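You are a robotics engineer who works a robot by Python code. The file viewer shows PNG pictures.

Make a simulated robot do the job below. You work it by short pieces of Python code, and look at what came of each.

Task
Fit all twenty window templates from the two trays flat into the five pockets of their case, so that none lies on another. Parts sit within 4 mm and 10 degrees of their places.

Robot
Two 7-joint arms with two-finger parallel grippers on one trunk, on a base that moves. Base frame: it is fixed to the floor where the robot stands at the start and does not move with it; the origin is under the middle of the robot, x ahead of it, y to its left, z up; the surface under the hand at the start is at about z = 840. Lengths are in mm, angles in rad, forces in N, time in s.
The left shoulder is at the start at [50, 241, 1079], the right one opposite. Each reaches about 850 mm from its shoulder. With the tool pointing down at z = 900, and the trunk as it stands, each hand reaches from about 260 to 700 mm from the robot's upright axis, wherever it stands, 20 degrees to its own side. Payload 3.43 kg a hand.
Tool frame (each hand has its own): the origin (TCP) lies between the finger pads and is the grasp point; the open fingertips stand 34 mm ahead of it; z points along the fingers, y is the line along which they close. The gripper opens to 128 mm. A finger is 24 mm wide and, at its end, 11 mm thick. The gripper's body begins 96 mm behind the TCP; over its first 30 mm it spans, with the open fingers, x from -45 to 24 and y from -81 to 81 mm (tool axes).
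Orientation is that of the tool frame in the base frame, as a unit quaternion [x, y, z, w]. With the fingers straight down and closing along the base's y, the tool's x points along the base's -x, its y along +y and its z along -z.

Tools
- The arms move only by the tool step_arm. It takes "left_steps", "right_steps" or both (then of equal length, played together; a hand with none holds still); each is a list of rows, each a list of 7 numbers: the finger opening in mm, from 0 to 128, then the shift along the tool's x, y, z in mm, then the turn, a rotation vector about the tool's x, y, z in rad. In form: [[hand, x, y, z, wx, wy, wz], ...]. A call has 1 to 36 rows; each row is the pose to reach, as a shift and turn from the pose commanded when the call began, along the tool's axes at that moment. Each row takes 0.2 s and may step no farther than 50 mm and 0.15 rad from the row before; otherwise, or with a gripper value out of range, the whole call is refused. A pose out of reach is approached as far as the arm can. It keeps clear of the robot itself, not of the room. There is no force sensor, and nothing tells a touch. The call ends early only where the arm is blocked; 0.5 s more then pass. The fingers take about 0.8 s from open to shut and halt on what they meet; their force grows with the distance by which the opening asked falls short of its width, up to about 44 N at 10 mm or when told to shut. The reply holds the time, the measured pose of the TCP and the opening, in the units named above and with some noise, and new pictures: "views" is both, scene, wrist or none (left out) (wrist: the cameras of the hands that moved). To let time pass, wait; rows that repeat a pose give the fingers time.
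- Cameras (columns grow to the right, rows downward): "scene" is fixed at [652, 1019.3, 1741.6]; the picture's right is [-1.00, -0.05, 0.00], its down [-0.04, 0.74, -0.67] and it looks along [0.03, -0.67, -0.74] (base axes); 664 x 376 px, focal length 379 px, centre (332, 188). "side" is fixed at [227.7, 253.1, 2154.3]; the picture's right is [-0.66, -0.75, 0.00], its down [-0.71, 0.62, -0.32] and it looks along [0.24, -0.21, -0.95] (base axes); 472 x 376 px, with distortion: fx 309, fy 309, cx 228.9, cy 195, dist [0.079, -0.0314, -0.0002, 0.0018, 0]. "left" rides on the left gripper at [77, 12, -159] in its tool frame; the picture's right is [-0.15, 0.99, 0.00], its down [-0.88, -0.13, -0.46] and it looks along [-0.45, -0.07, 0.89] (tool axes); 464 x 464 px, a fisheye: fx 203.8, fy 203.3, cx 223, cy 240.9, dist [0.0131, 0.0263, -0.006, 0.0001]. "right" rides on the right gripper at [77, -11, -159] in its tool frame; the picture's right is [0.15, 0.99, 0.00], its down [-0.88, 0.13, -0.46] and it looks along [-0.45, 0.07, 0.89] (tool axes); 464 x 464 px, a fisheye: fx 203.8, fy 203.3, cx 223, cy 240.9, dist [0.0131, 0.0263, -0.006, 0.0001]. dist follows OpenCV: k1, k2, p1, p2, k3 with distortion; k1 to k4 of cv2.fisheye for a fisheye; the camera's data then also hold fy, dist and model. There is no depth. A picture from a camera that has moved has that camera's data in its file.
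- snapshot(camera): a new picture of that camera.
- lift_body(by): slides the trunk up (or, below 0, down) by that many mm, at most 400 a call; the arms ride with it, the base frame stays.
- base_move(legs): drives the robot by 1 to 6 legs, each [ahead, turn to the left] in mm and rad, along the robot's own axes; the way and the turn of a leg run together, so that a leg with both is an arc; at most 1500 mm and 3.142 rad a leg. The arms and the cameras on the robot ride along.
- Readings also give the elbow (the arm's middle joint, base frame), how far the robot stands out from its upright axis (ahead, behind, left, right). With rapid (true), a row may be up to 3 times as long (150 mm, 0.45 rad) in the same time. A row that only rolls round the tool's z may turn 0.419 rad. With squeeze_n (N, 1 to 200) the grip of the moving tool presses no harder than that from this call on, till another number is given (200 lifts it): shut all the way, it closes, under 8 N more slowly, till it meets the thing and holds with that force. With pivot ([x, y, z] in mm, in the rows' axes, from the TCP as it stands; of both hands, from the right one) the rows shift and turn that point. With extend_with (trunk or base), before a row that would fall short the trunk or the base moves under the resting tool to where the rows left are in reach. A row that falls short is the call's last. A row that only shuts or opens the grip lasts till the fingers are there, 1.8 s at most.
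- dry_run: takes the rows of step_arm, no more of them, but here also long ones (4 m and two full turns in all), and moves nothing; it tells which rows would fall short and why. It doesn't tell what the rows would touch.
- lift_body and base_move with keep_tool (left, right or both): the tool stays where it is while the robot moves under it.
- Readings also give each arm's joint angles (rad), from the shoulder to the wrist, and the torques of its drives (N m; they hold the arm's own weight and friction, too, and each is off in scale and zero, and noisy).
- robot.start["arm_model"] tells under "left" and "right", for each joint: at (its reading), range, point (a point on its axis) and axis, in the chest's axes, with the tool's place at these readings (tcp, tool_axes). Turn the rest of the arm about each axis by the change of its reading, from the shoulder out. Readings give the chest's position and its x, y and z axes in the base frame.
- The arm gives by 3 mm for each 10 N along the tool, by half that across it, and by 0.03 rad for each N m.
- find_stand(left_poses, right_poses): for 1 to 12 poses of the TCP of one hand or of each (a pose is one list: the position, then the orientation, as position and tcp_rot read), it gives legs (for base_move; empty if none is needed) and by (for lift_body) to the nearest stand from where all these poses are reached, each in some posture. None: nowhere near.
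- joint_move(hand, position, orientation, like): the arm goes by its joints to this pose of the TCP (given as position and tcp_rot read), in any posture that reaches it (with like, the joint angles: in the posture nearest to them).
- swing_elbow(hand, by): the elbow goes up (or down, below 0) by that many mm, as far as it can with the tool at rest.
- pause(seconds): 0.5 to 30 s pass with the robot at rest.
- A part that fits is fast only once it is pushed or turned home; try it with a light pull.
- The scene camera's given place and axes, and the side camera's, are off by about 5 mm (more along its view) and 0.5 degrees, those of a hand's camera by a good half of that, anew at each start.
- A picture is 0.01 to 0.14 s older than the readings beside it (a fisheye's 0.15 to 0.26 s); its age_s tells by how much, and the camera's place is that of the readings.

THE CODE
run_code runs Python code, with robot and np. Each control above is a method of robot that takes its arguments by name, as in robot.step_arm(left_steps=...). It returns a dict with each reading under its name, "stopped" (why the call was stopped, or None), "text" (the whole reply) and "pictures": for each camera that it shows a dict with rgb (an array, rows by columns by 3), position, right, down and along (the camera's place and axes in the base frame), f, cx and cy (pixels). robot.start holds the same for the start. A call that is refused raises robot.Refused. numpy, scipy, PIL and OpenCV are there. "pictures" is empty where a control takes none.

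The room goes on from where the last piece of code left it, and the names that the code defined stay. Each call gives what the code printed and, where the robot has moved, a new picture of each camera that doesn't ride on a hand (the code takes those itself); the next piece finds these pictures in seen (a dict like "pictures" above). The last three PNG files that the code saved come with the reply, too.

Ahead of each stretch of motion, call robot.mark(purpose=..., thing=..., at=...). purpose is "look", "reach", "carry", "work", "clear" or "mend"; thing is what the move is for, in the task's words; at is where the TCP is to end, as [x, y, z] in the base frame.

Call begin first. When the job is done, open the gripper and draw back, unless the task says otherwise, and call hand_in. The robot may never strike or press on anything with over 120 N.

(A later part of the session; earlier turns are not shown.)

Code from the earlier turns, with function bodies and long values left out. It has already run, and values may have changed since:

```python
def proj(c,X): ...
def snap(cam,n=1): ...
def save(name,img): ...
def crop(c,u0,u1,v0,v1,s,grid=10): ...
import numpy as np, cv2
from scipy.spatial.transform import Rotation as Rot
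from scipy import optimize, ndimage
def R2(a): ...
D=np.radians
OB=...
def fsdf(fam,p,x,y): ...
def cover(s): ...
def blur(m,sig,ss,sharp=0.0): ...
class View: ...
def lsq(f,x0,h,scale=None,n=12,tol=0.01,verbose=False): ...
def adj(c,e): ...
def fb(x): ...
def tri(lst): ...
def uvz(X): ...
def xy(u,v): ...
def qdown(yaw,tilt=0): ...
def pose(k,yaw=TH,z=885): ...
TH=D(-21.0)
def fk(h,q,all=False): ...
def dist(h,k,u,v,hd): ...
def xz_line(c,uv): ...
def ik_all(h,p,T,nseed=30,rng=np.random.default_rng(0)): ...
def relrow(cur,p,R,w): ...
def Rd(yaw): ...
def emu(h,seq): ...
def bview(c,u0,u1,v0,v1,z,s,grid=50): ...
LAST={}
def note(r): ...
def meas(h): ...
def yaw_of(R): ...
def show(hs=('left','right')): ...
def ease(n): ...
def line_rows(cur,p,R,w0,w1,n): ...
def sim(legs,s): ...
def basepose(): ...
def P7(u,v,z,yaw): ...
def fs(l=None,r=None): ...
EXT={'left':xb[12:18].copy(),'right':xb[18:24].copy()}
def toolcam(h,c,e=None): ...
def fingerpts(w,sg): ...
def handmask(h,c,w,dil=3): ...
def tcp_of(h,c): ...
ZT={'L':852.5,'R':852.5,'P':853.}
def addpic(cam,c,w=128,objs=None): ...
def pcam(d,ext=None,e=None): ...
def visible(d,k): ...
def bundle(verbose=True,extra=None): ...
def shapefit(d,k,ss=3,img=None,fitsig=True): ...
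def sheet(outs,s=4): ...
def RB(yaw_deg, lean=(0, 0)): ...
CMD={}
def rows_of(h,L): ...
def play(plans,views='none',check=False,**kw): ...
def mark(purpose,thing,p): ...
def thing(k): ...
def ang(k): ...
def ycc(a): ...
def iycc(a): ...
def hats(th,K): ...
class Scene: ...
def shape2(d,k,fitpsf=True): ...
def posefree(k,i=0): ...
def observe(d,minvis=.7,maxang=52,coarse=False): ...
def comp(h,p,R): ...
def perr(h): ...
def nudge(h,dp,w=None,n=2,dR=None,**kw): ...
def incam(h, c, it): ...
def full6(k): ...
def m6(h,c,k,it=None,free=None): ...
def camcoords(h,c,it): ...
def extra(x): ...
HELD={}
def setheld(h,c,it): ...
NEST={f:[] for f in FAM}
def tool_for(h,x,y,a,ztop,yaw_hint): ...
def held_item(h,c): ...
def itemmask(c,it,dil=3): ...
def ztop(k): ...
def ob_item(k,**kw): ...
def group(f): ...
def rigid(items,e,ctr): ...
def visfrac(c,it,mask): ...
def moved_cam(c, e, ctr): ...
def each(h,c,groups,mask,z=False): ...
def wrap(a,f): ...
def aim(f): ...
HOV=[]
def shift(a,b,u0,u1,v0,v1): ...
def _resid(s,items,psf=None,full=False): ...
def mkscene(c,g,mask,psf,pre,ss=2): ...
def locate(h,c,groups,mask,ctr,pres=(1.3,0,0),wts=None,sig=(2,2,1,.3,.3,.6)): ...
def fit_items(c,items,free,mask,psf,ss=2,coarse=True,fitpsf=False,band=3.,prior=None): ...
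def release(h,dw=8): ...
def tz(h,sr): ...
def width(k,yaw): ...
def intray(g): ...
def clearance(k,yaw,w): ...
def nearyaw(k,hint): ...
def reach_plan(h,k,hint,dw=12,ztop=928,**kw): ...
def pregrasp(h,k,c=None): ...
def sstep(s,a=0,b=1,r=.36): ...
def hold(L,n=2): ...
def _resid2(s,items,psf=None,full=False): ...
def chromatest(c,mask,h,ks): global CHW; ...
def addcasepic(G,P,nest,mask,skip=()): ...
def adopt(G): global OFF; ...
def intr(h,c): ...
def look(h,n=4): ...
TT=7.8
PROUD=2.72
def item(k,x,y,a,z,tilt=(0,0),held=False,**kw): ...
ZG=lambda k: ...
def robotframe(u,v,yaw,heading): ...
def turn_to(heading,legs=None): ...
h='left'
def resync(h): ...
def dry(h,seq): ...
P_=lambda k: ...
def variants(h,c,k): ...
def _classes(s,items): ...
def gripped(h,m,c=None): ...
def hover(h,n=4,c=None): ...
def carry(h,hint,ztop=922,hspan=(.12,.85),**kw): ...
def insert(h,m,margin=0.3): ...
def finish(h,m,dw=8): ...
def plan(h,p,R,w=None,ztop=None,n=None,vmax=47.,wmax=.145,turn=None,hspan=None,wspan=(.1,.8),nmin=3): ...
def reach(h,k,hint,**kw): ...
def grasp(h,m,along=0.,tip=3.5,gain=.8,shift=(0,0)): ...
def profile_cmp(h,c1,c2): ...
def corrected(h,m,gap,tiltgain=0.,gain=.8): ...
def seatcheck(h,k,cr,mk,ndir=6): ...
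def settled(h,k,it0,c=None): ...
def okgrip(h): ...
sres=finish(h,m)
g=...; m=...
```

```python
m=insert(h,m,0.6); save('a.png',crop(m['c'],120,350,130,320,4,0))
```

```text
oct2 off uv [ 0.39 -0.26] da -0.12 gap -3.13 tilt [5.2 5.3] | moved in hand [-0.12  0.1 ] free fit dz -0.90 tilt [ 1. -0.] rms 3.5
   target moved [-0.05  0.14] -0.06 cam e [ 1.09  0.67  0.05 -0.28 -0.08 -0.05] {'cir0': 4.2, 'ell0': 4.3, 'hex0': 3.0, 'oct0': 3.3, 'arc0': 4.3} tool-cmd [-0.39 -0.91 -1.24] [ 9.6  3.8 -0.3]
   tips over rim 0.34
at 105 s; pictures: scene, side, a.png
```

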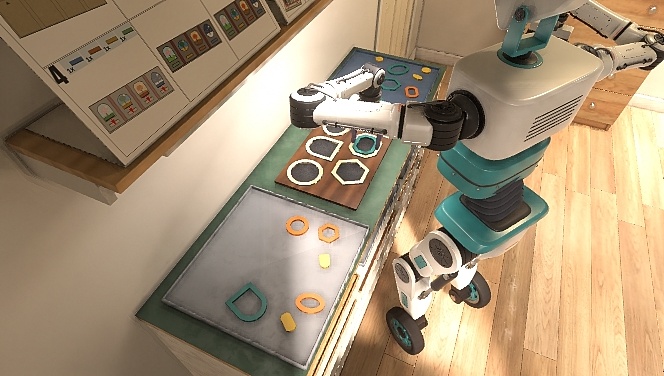

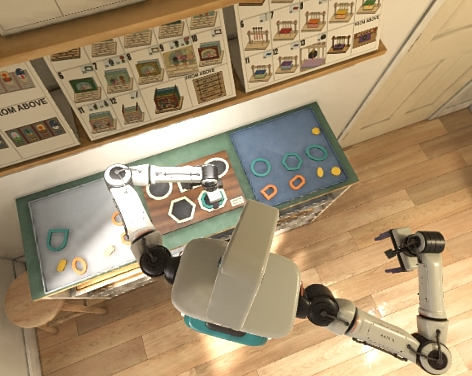

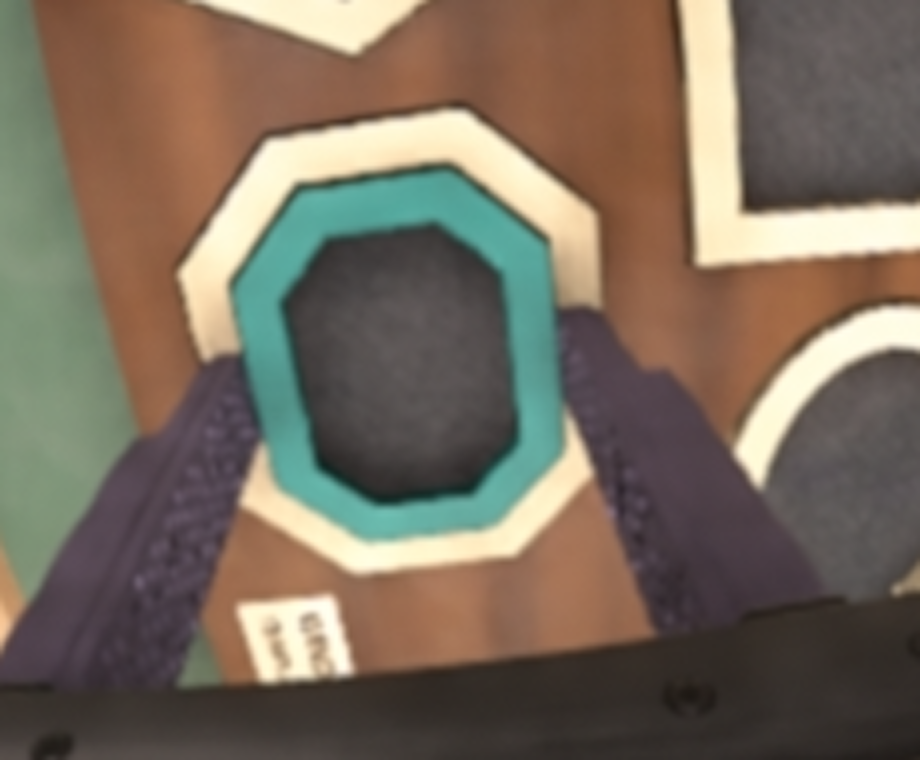

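```python
def rebias(h,dp,rv):
    CMD[h]['p']=CMD[h]['p']+np.r_[xy(dp[0],dp[1]),dp[2]]; CMD[h]['R']=Rot.from_rotvec(np.array(rv)/1000)*CMD[h]['R']
def fetch(h,k,pick,place,along=0.,dw=12,**kw):
    global g
    m=reach(h,k,pick,ztop=922,dw=dw,**kw)
    if not(np.hypot(*m['off'])<3.5 and abs(m['tip']-18.3)<2): print('CHECK before the grip'); save('b.png',crop(m['c'],120,350,110,320,4,0)); return m
    g=grasp(h,m,along=along)
    if not okgrip(h): print('CHECK the grip'); save('b.png',crop(g['c'],120,350,110,320,4,0)); return m
    m=carry(h,place); show([h]); save('b.png',crop(m['c'],30,430,20,320,3,0)); return m
sres=finish(h,m,6); save('a.png',crop(sres['c'],120,350,130,320,4,0))
rebias(h,(-.6,-.9,-.4),(5,1,0))
if sres['ok']: m=fetch(h,'arc2',-20,-180,along=-4)
```

```text
oct2 lies: off pocket uv [ 0.62 -0.68] da 0.23 | off its neighbour [ 0.18 -0.24] dz -1.28 rms 3.8 {'cir0': 4.2, 'ell0': 4.4, 'hex0': 3.2, 'arc0': 4.5, 'oct0': 3.3}
arc2 yaw -19.5 open 90.4 clear ('rim', 18.3)
rows 24
arc2 part off uv [0.02 0.48] da 0.36 tips over floor 16.71 (own size: dz -0.35) lean [ 1.3 -2.8] rms 2.6 e [ 2.7   0.91  0.28  0.33 -0.01 -0.12] {'arc2': 2.6, 'ell3': 4.5, 'arc4': 5.6, 'oct4': 3.5}
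   tool-cmd [-0.1  -0.39 -1.59]
arc2 held: opening 77.7 expected 78.6 in tool [ 4.19  0.34 28.77] stands out 2.57 (own 2.15 tray 1.71 reading 2.71 cmd 4.23) rms 2.1 3
yaw 180.1 rows 29
arc2 off uv [ 0.95 -0.  ] da 0.10 gap 2.99 tilt [-11.4  -8.7] | moved in hand [ 0.03 -0.06] free fit dz 1.24 tilt [ -6. -24.] rms 5.3
   target moved [0.07 0.12] -0.10 cam e [ 0.73  0.2   0.71  0.31  0.26 -0.07] {'cir0': 4.3, 'ell0': 4.9, 'arc0': 3.2} tool-cmd [ 0.74  0.11 -1.04] [-5.4 -7.2  1.8]
left uvz [664.08 306.76 896.7 ] yaw 180.27 lean [ 4.3 -1.2] w 77.7 q [ 1.51  1.03 -1.72  1.79  1.49 -1.38 -1.78]
t 118.9 base [219.3, 238.6, -0.961] chest [217.9, 243.1, 1202.8] [0.0, 0.0, 1.0]
at 119 s; pictures: scene, side, a.png, b.png
```

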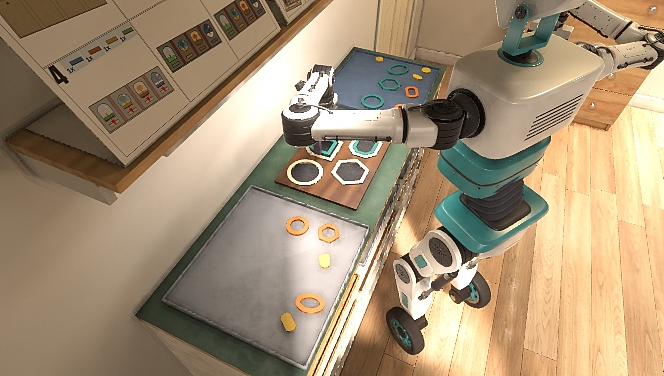

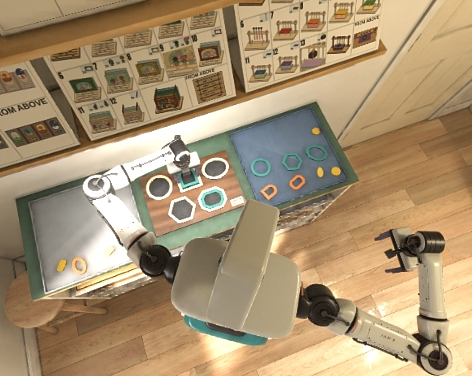

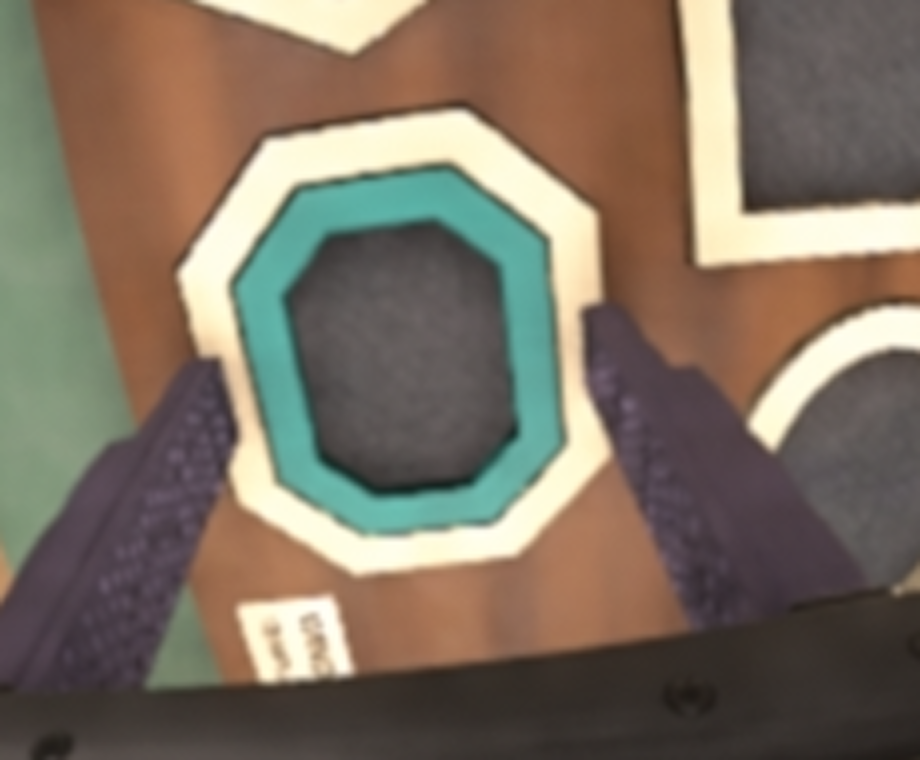

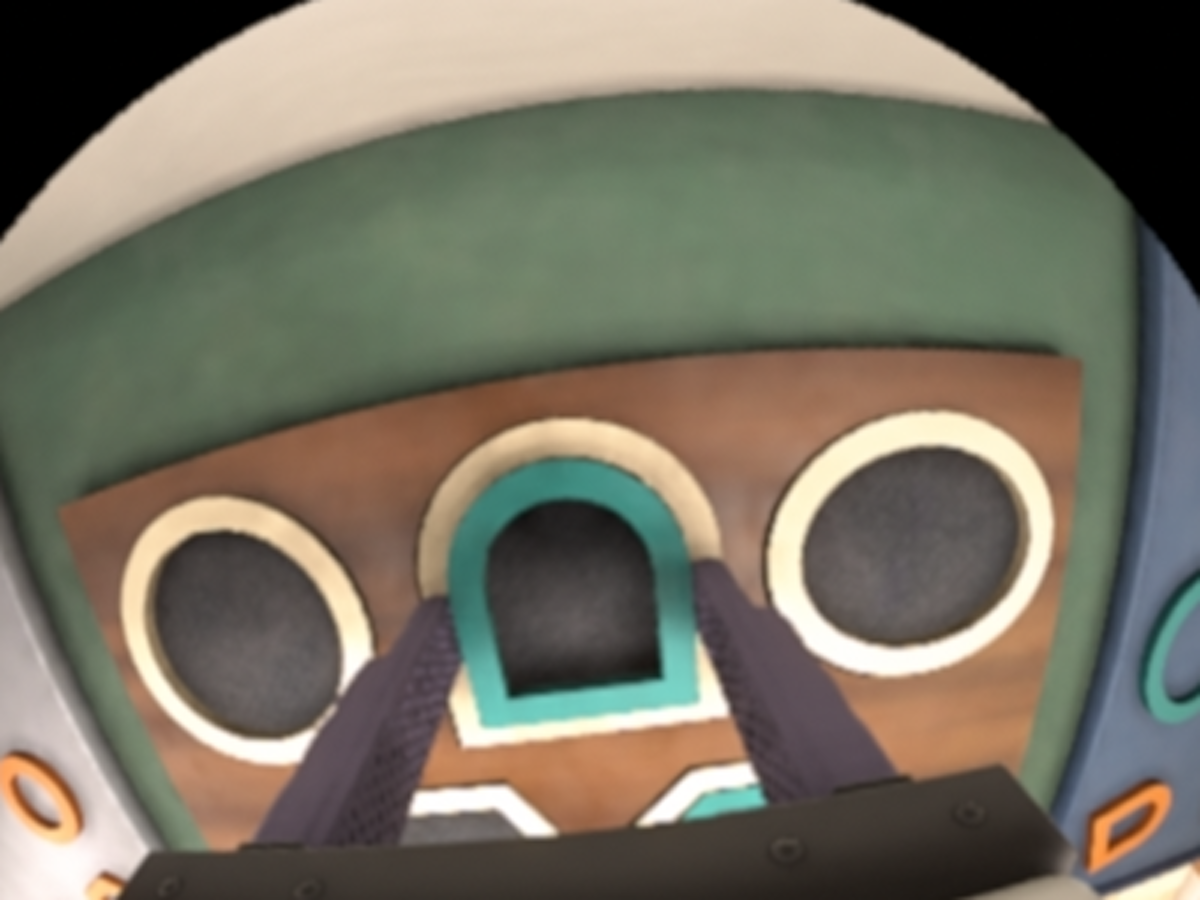

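```python
m=insert(h,m,0.5); save('a.png',crop(m['c'],120,350,130,320,4,0))
```

```text
arc2 off uv [0.93 0.29] da 0.32 gap -2.18 tilt [-13.1 -11.4] | moved in hand [ 0.12 -0.18] free fit dz 2.17 tilt [-16. -34.] rms 5.4
   target moved [0.08 0.1 ] -0.13 cam e [ 0.33  0.29 -0.01  0.27  0.52  0.07] {'cir0': 4.7, 'ell0': 5.5, 'arc0': 3.0} tool-cmd [ 1.31  0.28 -1.17] [ -7.1 -10.    3.3]
   tips over rim 0.39
at 120 s; pictures: scene, side, a.png
```

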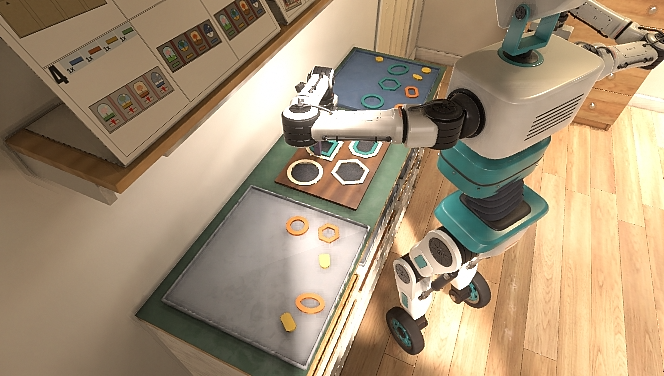

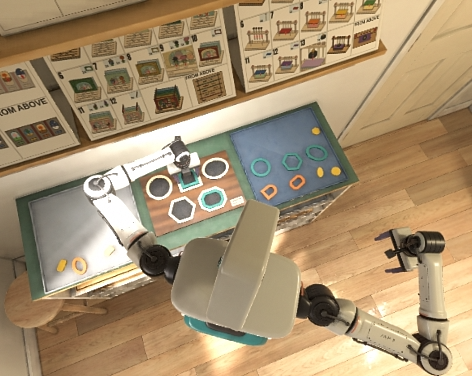

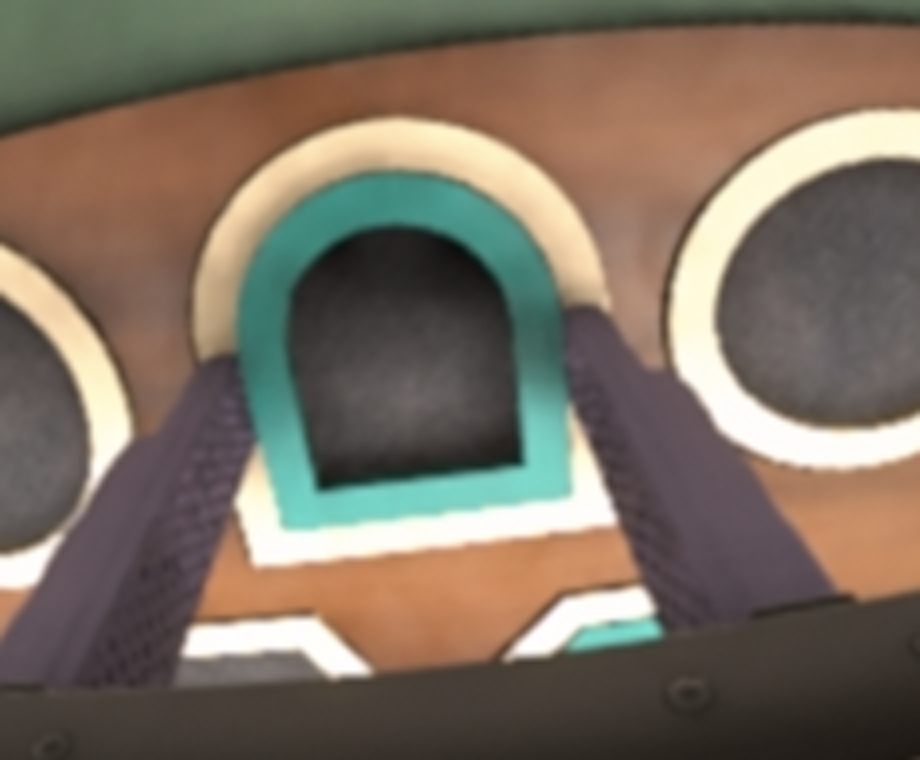

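```python
def pivot_check(h,c1,c2):
    hi=held_item(h,c1); cc=adj(c1,EXT[h]); yaw=yaw_of(c1['tR']); out=[]
    for sg in(-1,1):
        u=sg*np.array([np.cos(yaw),np.sin(yaw)]); n=np.array([-u[1],u[0]]); rr=np.arange(0,75,.05); row=[]
        loc=(rr[:,None]*u)@R2(hi['a']); f=fsdf(hi['k'][:3],hi['p'],loc[:,0],loc[:,1]); d=hi['d1'] if hi['d1'] is not None else hi['d0']
        for c in(c1,c2):
            pr=0; im=c['rgb'][...,1] if hi['k'][3] in'12' else c['rgb'][...,0]-c['rgb'][...,2] if hi['k'][3]=='3' else c['rgb'][...,1]-c['rgb'][...,2]
            for o in np.linspace(-4,4,9):
                uv=proj(cc,np.c_[np.array([hi['x'],hi['y']])+rr[:,None]*u+o*n,np.full(len(rr),hi['z'])]); pr=pr+ndimage.map_coordinates(im,[uv[:,1],uv[:,0]],order=3)
            row.append(rr[np.argmax(np.abs(np.gradient(pr))*(np.abs(f+d)<2.5))])
        out.append(row[1]-row[0])
    print('   edge shift in hand, near and far end:',np.round(out,2)); return out
pivot_check(h,HOV[-2][3]['c'],m['c'])
```

```text
edge shift in hand, near and far end: [ 0.   -0.05]
at 120 s; pictures: none, as the robot has not moved
```

```python
sres=finish(h,m,6); save('a.png',crop(sres['c'],120,350,130,320,4,0))
def axis():
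    return np.array(LAST['chest position'][:2])
def basepose():
    return np.r_[axis()@R2(TH),LAST['robot x, y, heading'][2]-TH]
def turn_to(heading,legs=None):
    b0=np.r_[axis(),LAST['robot x, y, heading'][2]]; b=basepose()
    r=note(robot.base_move(legs=legs or [[0.,float(D(heading)-b[2])]])); b1=np.r_[axis(),LAST['robot x, y, heading'][2]]
    Rz=Rot.from_rotvec([0,0,b1[2]-b0[2]])
    for h in CMD:
        c=CMD[h]; c['p']=Rz.apply(c['p']-[b0[0],b0[1],0])+[b1[0],b1[1],0]; c['R']=Rz*c['R']
        p,R=meas(h); p2=look(h,1)['tp']; d=(p+p2)/2-c['p']; print(h,'reading-cmd',d.round(1),((R*c['R'].inv()).as_rotvec()*1000).round(1)); c['p'][:2]+=.6*d[:2]
    b=basepose(); print('base',b[:2],np.degrees(b[2])); return r
if sres['ok']:
    pl,yl=robotframe(590,640,-30,-20); print(pl@R2(TH),yl)
    mark('clear',thing('arc2'),np.r_[pl,965.])
    play({'left':plan('left',np.r_[pl,965.],RB(yl),78,ztop=965,wspan=(.3,.9))},check=True)
    mark('reach',thing('cir2'),np.r_[OB['cir2'][:2],ZG('cir2')])
    turn_to(20); show(); h='right'
    print([(y,clearance('cir2',y,102)) for y in(-70,-60,-50,-40,-30)])
```

```text
arc2 lies: off pocket uv [ 2.14 -0.84] da -0.24 | off its neighbour [1.55 0.26] dz -2.71 rms 3.8 {'cir0': 4.0, 'ell0': 4.5, 'arc0': 2.9}
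at 121 s; pictures: scene, side, a.png
```

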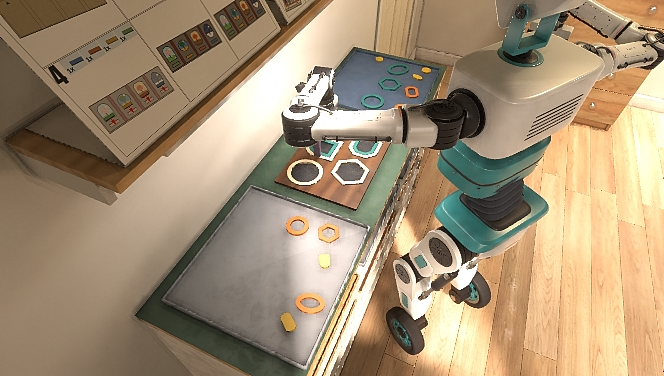

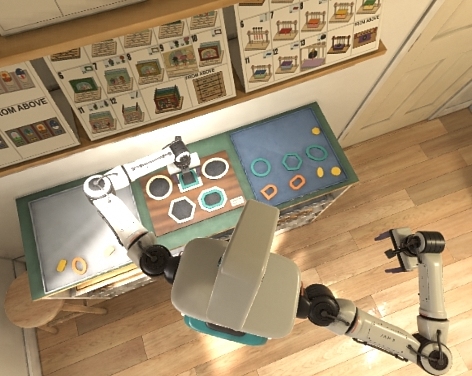

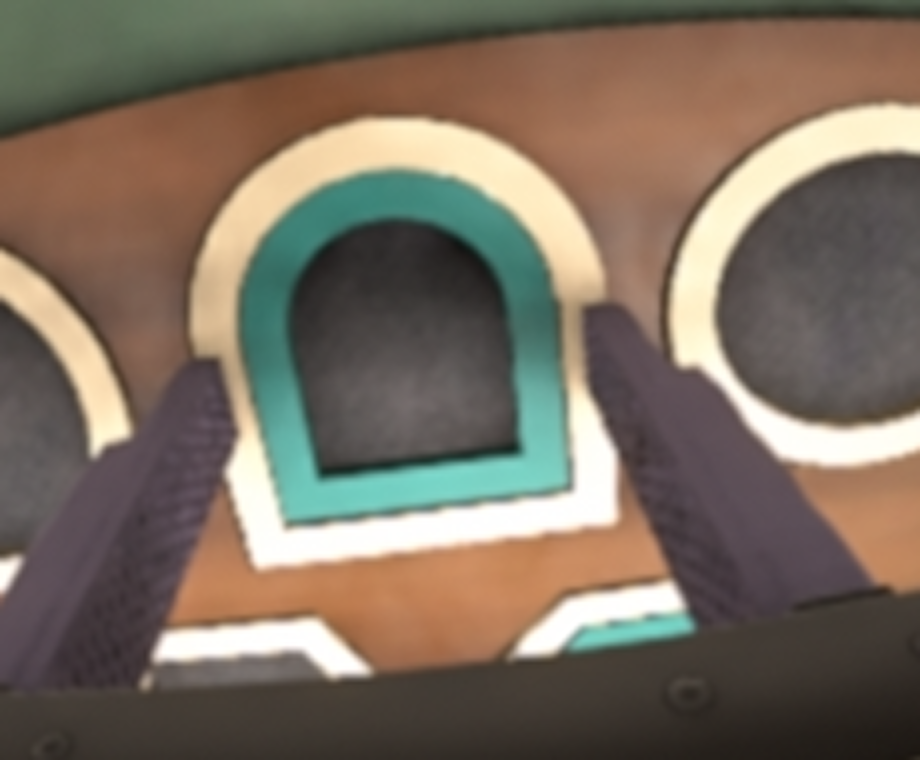

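```python
def finish(h,m,dw=6):
    k=release(h,dw); s=settled(h,k,m['it']); HELD.pop(h); s['ok']=s['it']['z']-ztop(k)<1.8; return s
pl,yl=robotframe(590,640,-30,-20); print(pl@R2(TH),yl)
mark('clear',thing('arc2'),np.r_[pl,965.])
play({'left':plan('left',np.r_[pl,965.],RB(yl),78,ztop=965,wspan=(.3,.9))},check=True)
mark('reach',thing('cir2'),np.r_[OB['cir2'][:2],ZG('cir2')])
turn_to(20); show(); h='right'
print([(y,clearance('cir2',y,102)) for y in(-70,-60,-50,-40,-30)])
sc=adj(snap('scene',6),EXT['scene']); save('a.png',crop(sc,265,410,95,220,8,0))
```

```text
[657.19 514.85] -44.06124411207212
left reading-cmd [ 0.2  1.1 -1.1] [-0.6 -6.  -3.8]
right reading-cmd [-1.8 -0.5 -0.5] [3.9 2.2 1.4]
base [116.93 305.92] 20.197859086816848
left uvz [262.13 867.78 964.7 ] yaw 9.98 lean [5.8 1.6] w 78.8 q [ 1.55  1.68 -1.55  1.99  1.57 -1.57  0.14]
right uvz [ 559.6   -64.54 1010.  ] yaw -46.83 lean [-3.5  2.8] w 104.5 q [ 1.99  1.81 -1.75  2.03 -1.55  1.82 -1.74]
t 128.9 base [216.9, 242.6, -0.014] chest [218.8, 243.7, 1197.2] [0.0, 0.0, 1.0]
[(-70, ('arc3', 29.7)), (-60, ('rim', 25.3)), (-50, ('rim', 17.7)), (-40, ('rim', 11.5)), (-30, ('rim', 7.0))]
at 129 s; pictures: scene, side, a.png
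```

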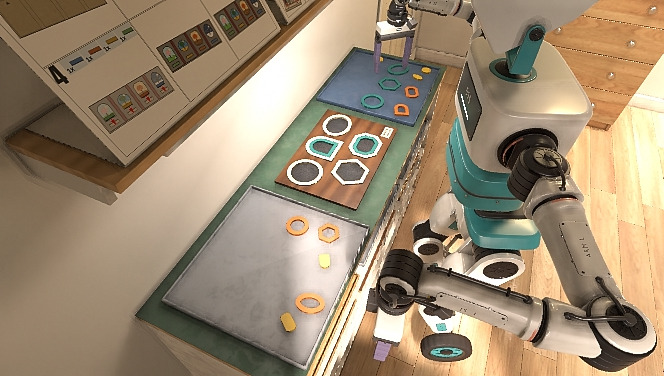

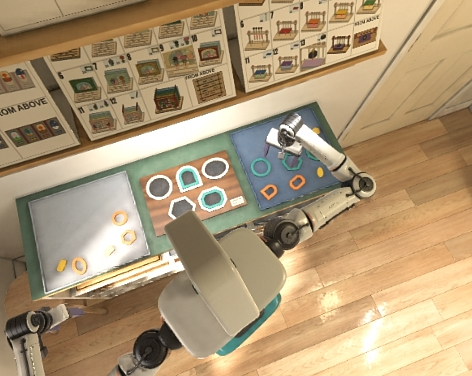

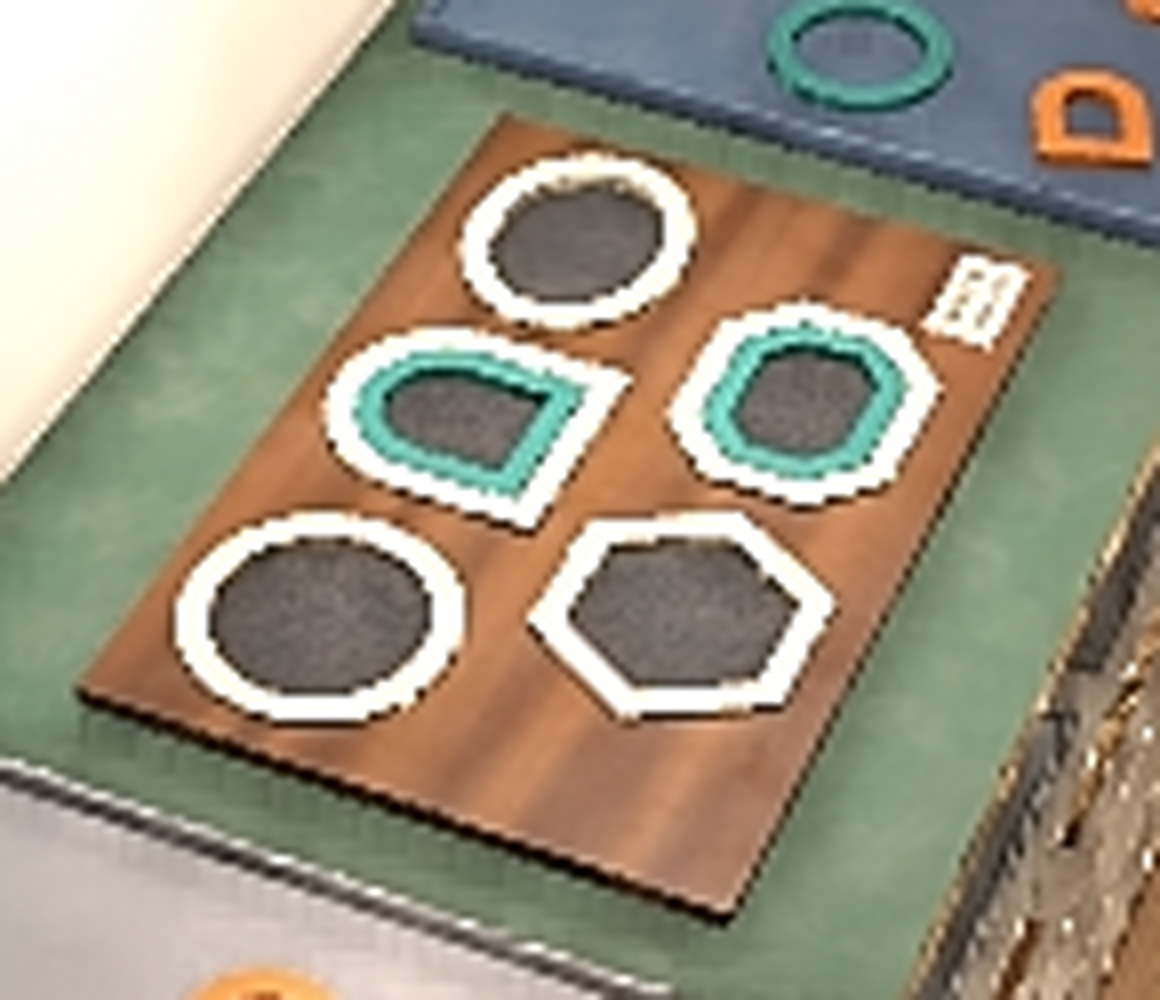

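```python
FF={'left':(-.45,0.),'right':(.15,.35)}
def corrected(h,m,gap,tiltgain=0.,gain=.85,ff=True):
    c=CMD[h]; dR=Rot.from_rotvec([-tiltgain*m['tilt'][0],-tiltgain*m['tilt'][1],-m['da']*.6])
    arm=c['R'].apply(HELD[h]['p'])
    return c['p']+np.r_[-m['off']*gain+xy(*FF[h])*ff,gap-m['gap']]+arm-dR.apply(arm),dR*c['R']
def aim(f):
    P=OB[f+'0']
    if not NEST[f]: return P.copy(),ZT['P']
    q=OB[NEST[f][-1]]; d=P[:2]-q[:2]; n=np.linalg.norm(d)
    return np.r_[q[:2]+d*min(.25,.35/max(n,1e-6)),q[2]+0.3*wrap(P[2]-q[2],f)],ZT['P']+PROUD
def fetch(h,k,pick,place,along=0.,dw=12,**kw):
    global g
    kw.setdefault('ztop',922); m=reach(h,k,pick,dw=dw,**kw)
    if not(np.hypot(*m['off'])<4 and abs(m['tip']-18.3)<2.5): print('CHECK before the grip'); save('b.png',crop(m['c'],120,350,110,320,4,0)); return m
    g=grasp(h,m,along=along)
    if not okgrip(h): print('CHECK the grip'); save('b.png',crop(g['c'],120,350,110,320,4,0)); return m
    m=carry(h,place); pivot_check(h,g['c'],m['c']); show([h]); save('b.png',crop(m['c'],30,430,20,320,3,0)); return m
m=fetch(h,'cir2',-52,0,ztop=None,hspan=(0,.7),nmin=9)
```

```text
cir2 yaw -52.0 open 102.0 clear ('rim', 19.1)
rows 10
cir2 part off uv [1.51 1.18] da 0.00 tips over floor 18.50 (own size: dz -0.06) lean [-3.4 -1.9] rms 2.0 e [ 0.7   0.77 -1.05  0.56  0.4   0.24] {'cir2': 2.1, 'arc3': 3.1, 'oct3': 1.8}
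   tool-cmd [-1.78 -0.5   0.2 ]
cir2 held: opening 88.6 expected 90.0 in tool [-0.27  0.16 29.09] stands out 2.89 (own 2.59 tray 2.24 reading 3.69 cmd 3.07) rms 1.9 2
yaw 0.0 rows 19
cir2 off uv [-0.49 -0.84] da 0.00 gap 4.69 tilt [7.3 5.3] | moved in hand [-0.05  0.03] free fit dz 0.57 tilt [-6.  6.] rms 4.4
   target moved [-0.21 -0.13] 0.00 cam e [ 0.21  1.01  1.01 -0.06  0.26  0.42] {'cir0': 4.7, 'ell0': 4.6, 'hex0': 4.1, 'oct0': 3.4, 'arc0': 4.8} tool-cmd [-0.62 -1.21  0.69] [ 8.5  1.6 -3.5]
   edge shift in hand, near and far end: [-0.15  0.05]
right uvz [668.51 440.32 897.6 ] yaw 0.02 lean [-5.4  7.1] w 88.6 q [ 1.59  0.17 -1.84  1.06 -1.41  1.35 -1.93]
t 137.2 base [216.9, 242.6, -0.014] chest [216.9, 243.8, 1195.8] [0.0, 0.0, 1.0]
at 137 s; pictures: scene, side, b.png
```

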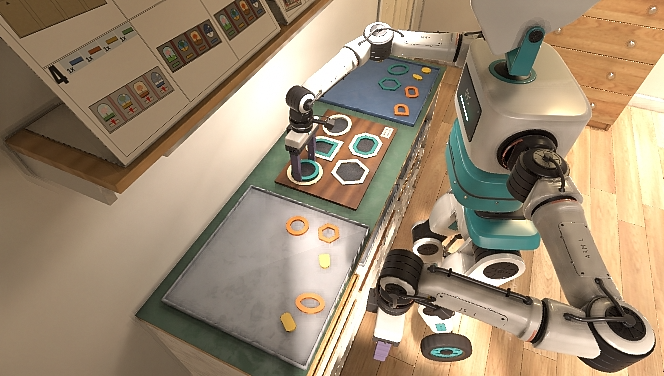

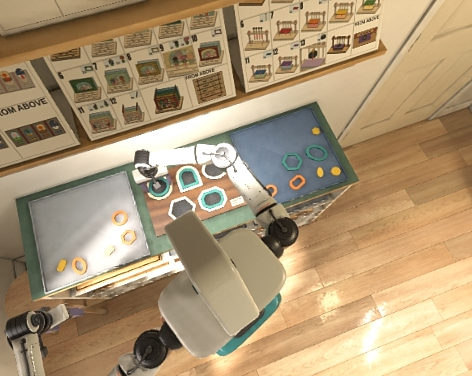

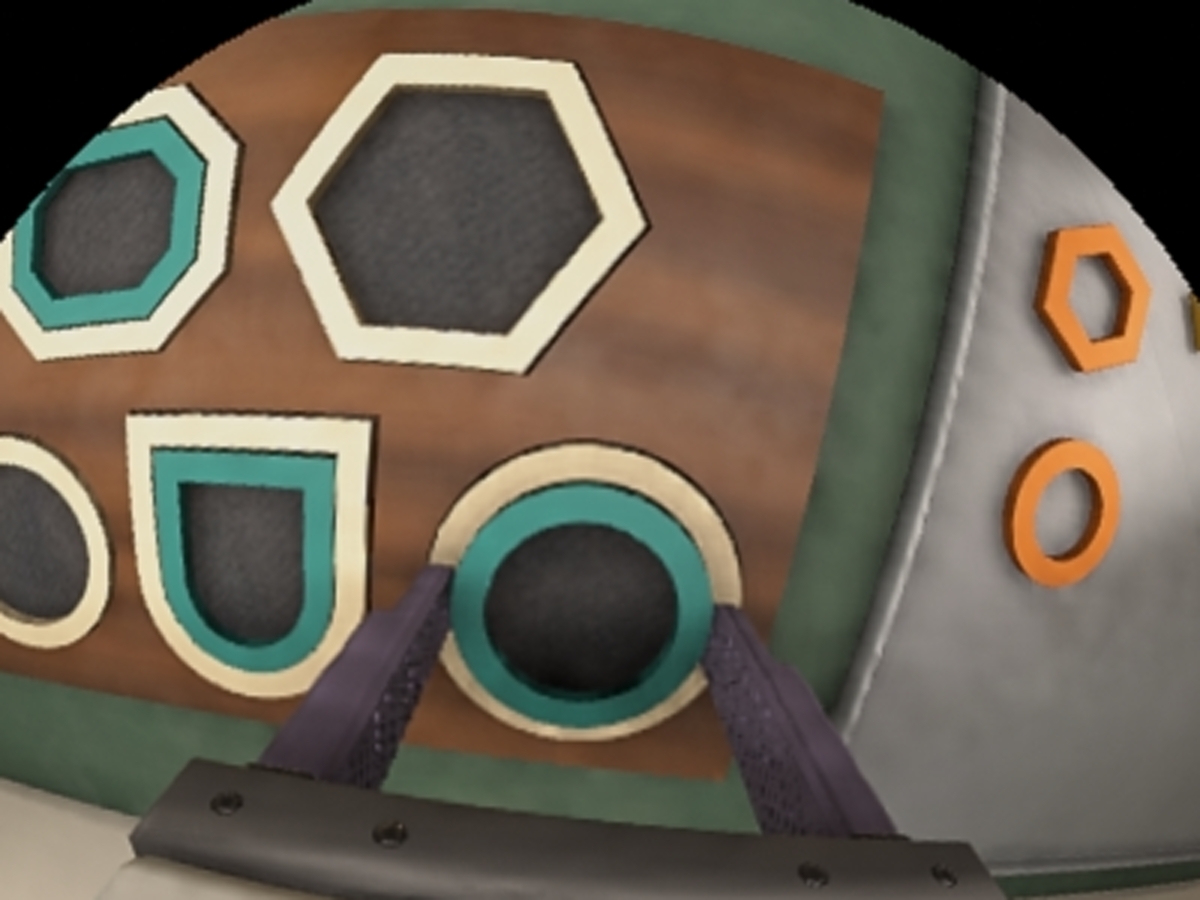

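```python
def put(h,m,margin=.5):
    m0=m; m=insert(h,m,margin); sh=pivot_check(h,m0['c'],m['c']); out=HELD[h]['p'][2]+TT-34
    m['in']=m['gap']<-min(1.2,out-1.0) and max(np.abs(sh))<.45 and np.hypot(*m['off'])<1.4
    save('a.png',crop(m['c'],120,350,130,320,4,0)); print('entered' if m['in'] else 'CHECK the entry'); return m
m=put(h,m)
```

```text
cir2 off uv [0.   0.05] da 0.00 gap -2.54 tilt [7.9 6.4] | moved in hand [-0.06  0.02] free fit dz 0.58 tilt [-7.  6.] rms 4.5
   target moved [-0.17 -0.07] 0.00 cam e [ 0.19  0.1  -0.32 -0.3  -0.01  0.4 ] {'cir0': 4.7, 'ell0': 4.5, 'hex0': 4.2, 'oct0': 3.4, 'arc0': 4.9} tool-cmd [-0.63 -1.32  0.55] [ 9.1  2.7 -5.1]
   tips over rim 0.36
   edge shift in hand, near and far end: [ 0.05 -0.05]
entered
at 138 s; pictures: scene, side, a.png
```

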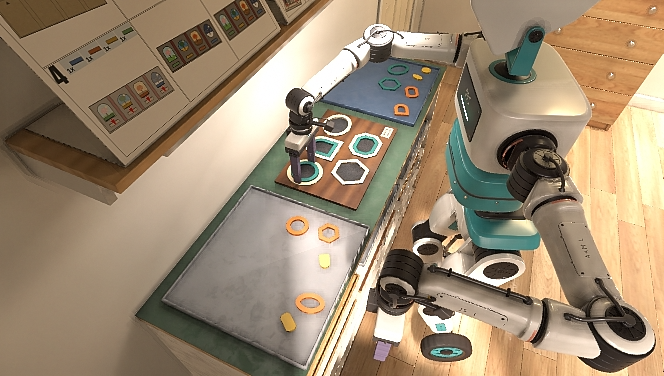

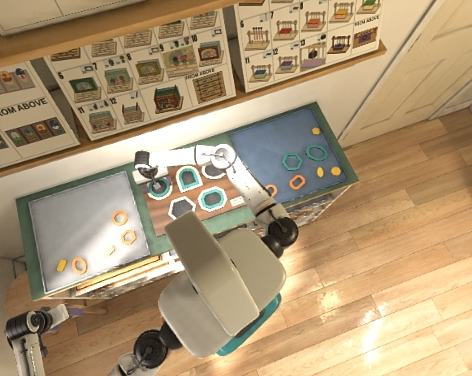

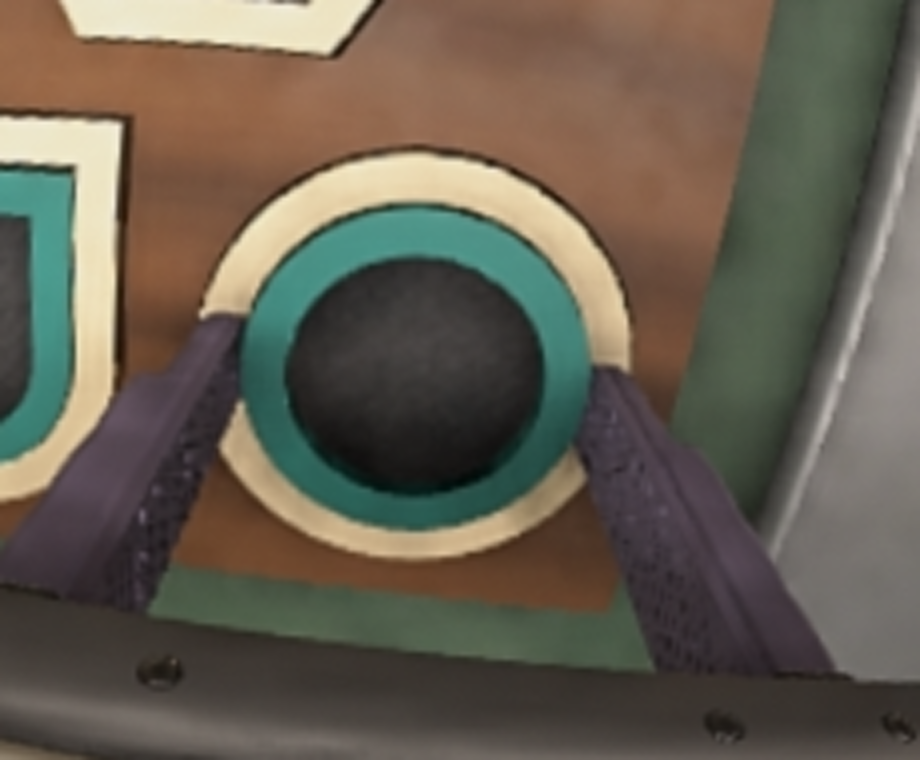

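```python
sres=finish(h,m); save('a.png',crop(sres['c'],120,350,130,320,4,0))
rebias(h,(-.8,-.7,0),(2,1,-2))
if sres['ok']: m=fetch(h,'hex2',-47,-30)
```

```text
cir2 lies: off pocket uv [ 0.69 -0.96] da 0.00 | off its neighbour [ 0.33 -0.14] dz 0.02 rms 4.4 {'ell0': 4.5, 'hex0': 3.8, 'oct0': 3.4, 'arc0': 4.5, 'cir0': 6.0}
hex2 yaw -46.6 open 95.3 clear ('oct3', 31.6)
rows 22
hex2 part off uv [-0.35 -0.16] da -0.32 tips over floor 19.11 (own size: dz -0.06) lean [-1.9  2. ] rms 2.8 e [1.89 0.08 0.35 0.37 0.1  0.29] {'hex2': 2.8, 'arc3': 4.4, 'oct3': 3.1, 'ell4': 4.0, 'cir4': 4.7}
   tool-cmd [0.38 0.   0.81]
hex2 held: opening 82.8 expected 83.7 in tool [ 0.24  0.23 29.89] stands out 3.69 (own 3.76 tray 4.05 reading 4.59 cmd 2.68) rms 2.4 4
yaw -30.4 rows 21
hex2 off uv [-0.13 -0.48] da -0.03 gap 5.10 tilt [-0.2 -4.2] | moved in hand [-0.28 -0.14] free fit dz 0.27 tilt [2. 8.] rms 5.2
   target moved [-0.03  0.05] 0.01 cam e [ 0.6  -0.46  1.48  0.27  0.37  0.44] {'cir0': 4.3, 'hex0': 5.7, 'oct0': 3.8} tool-cmd [-0.49 -0.25  1.1 ] [ 0.5 -5.5 -1.6]
   edge shift in hand, near and far end: [-0.5  0.1]
right uvz [535.   376.53 897.3 ] yaw -30.18 lean [0.5 6. ] w 82.8 q [ 1.65  0.44 -1.87  1.82 -1.57  1.29 -0.9 ]
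t 149.9 base [216.9, 242.6, -0.014] chest [218.1, 243.8, 1199.0] [0.0, 0.0, 1.0]
at 150 s; pictures: scene, side, a.png, b.png
```

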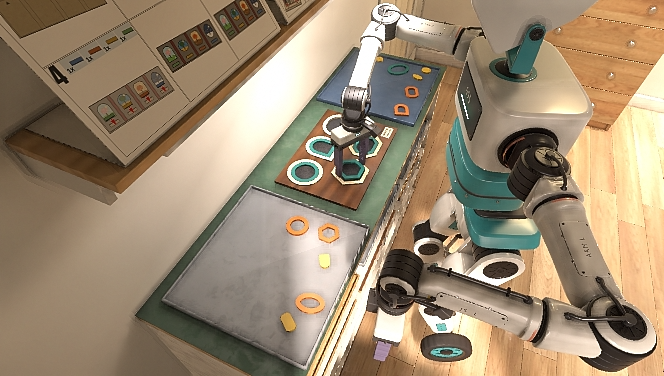

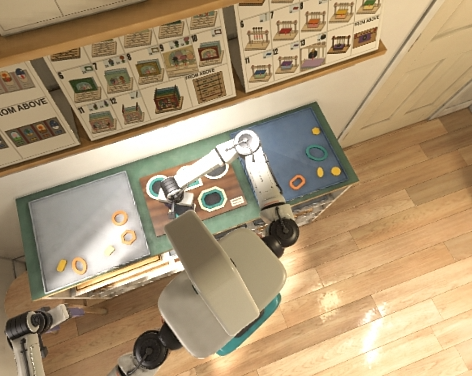

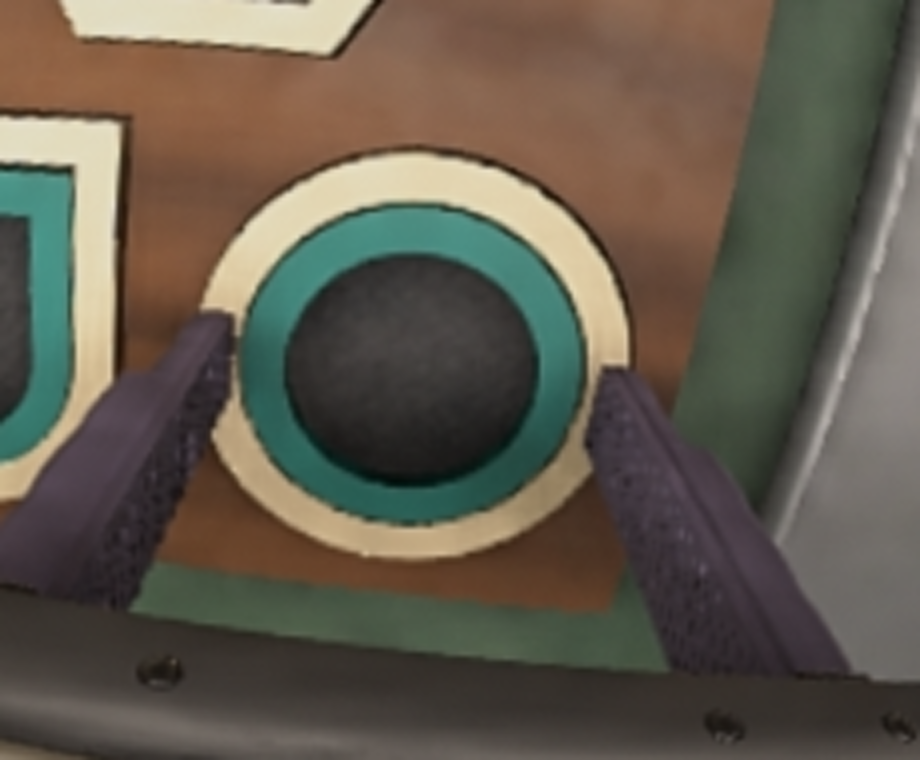

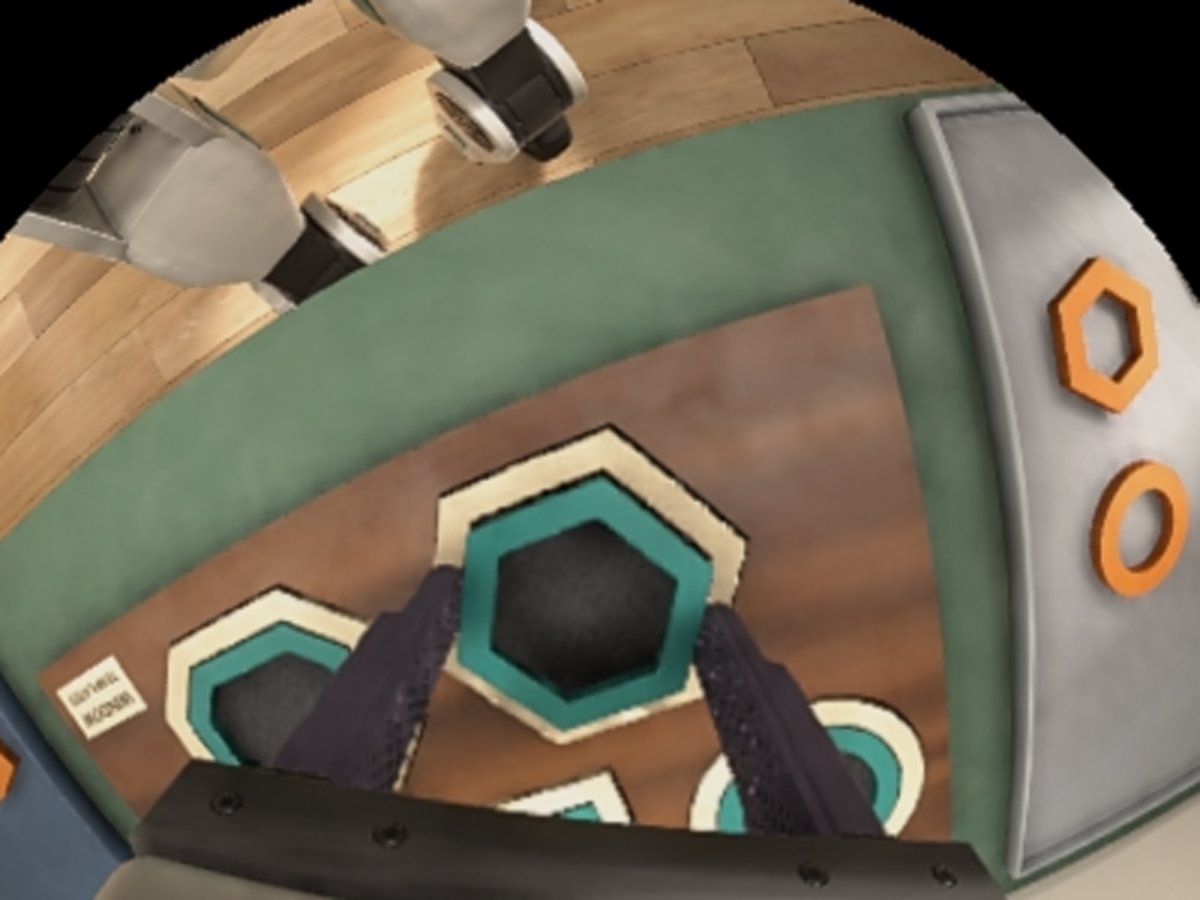

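```python
FF['right']=(.05,.15)
m=put(h,m,.9)
```

```text
hex2 off uv [-0.73  0.24] da -0.29 gap -2.19 tilt [ 0.4 -5.1] | moved in hand [-0.26 -0.11] free fit dz 0.62 tilt [ 1. 12.] rms 5.2
   target moved [-0.12  0.1 ] 0.17 cam e [1.69 0.18 0.11 0.32 0.31 0.55] {'cir0': 4.1, 'hex0': 5.0, 'oct0': 4.4} tool-cmd [-1.36 -0.09  1.7 ] [ 1.1 -6.4 -1.5]
   tips over rim 1.50
   edge shift in hand, near and far end: [0. 0.]
entered
at 151 s; pictures: scene, side, a.png
```

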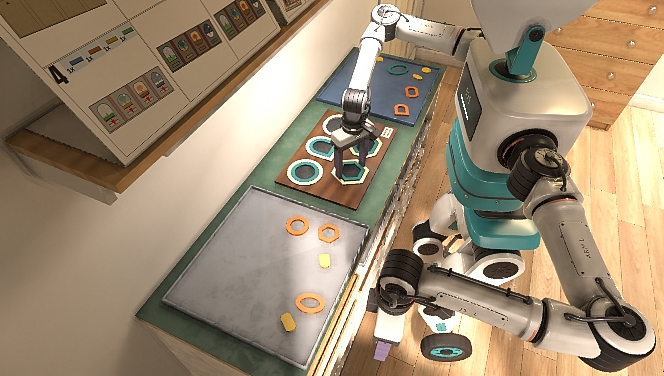

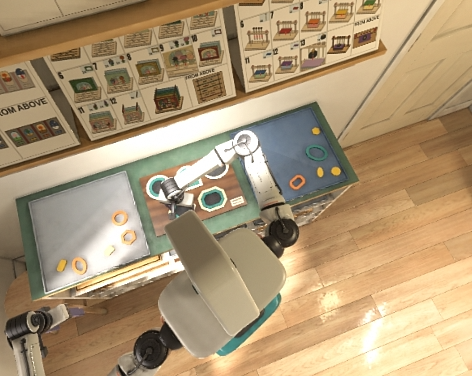

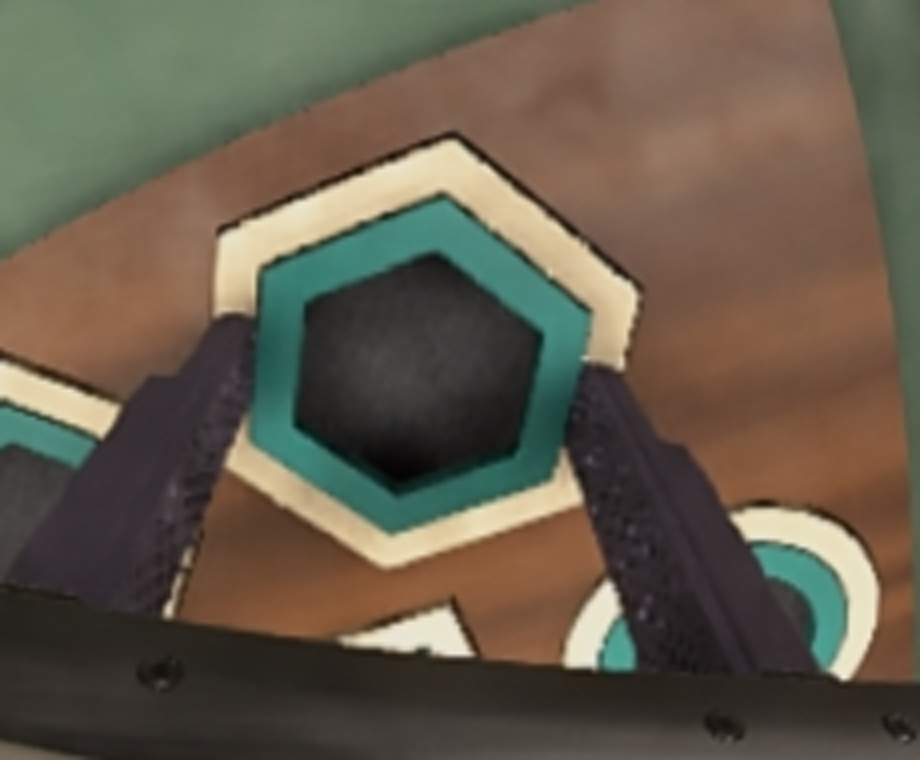

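```python
sres=finish(h,m); save('a.png',crop(sres['c'],120,350,130,320,4,0))
print(clearance('ell2',nearyaw('ell2',-130),89))
if sres['ok']: m=fetch(h,'ell2',-130,-90)
```

```text
hex2 lies: off pocket uv [0.93 0.06] da -0.02 | off its neighbour [0.48 0.74] dz -0.13 rms 4.8 {'cir0': 3.6, 'oct0': 4.3, 'hex0': 4.8}
('ell4', 20.4)
ell2 yaw -129.8 open 88.3 clear ('ell4', 20.6)
rows 24
ell2 part off uv [-2.51 -0.79] da -0.80 tips over floor 18.66 (own size: dz -0.93) lean [-1.4  1.5] rms 1.9 e [-1.06 -0.32 -0.74  0.18 -0.41  0.16] {'ell2': 2.0, 'oct3': 2.4, 'hex4': 2.5}
   tool-cmd [ 2.43 -0.24  0.36]
ell2 held: opening 75.3 expected 76.4 in tool [-0.27  0.13 29.57] stands out 3.37 (own 4.29 tray 3.13 reading 2.55 cmd 2.96) rms 2.1 3
yaw -90.0 rows 20
ell2 off uv [0.95 0.41] da -0.04 gap 5.04 tilt [-4.8  1.6] | moved in hand [0.14 0.05] free fit dz -0.03 tilt [17. -4.] rms 4.1
   target moved [-0.01  0.02] -0.20 cam e [ 0.67 -0.5   0.79  0.1   0.01  0.32] {'cir0': 4.9, 'ell0': 4.5, 'hex0': 3.4, 'oct0': 3.9, 'arc0': 4.9} tool-cmd [0.96 0.32 1.04] [ 0.1  2.3 -3.8]
   edge shift in hand, near and far end: [-0.05  0.  ]
right uvz [669.1  177.04 898.3 ] yaw -89.94 lean [-0.5  2.8] w 74.9 q [ 1.73  0.95 -2.    1.68 -1.51  1.26 -0.51]
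t 164.3 base [216.9, 242.6, -0.014] chest [217.4, 242.7, 1200.0] [0.0, -0.0001, 1.0]
at 164 s; pictures: scene, side, a.png, b.png
```

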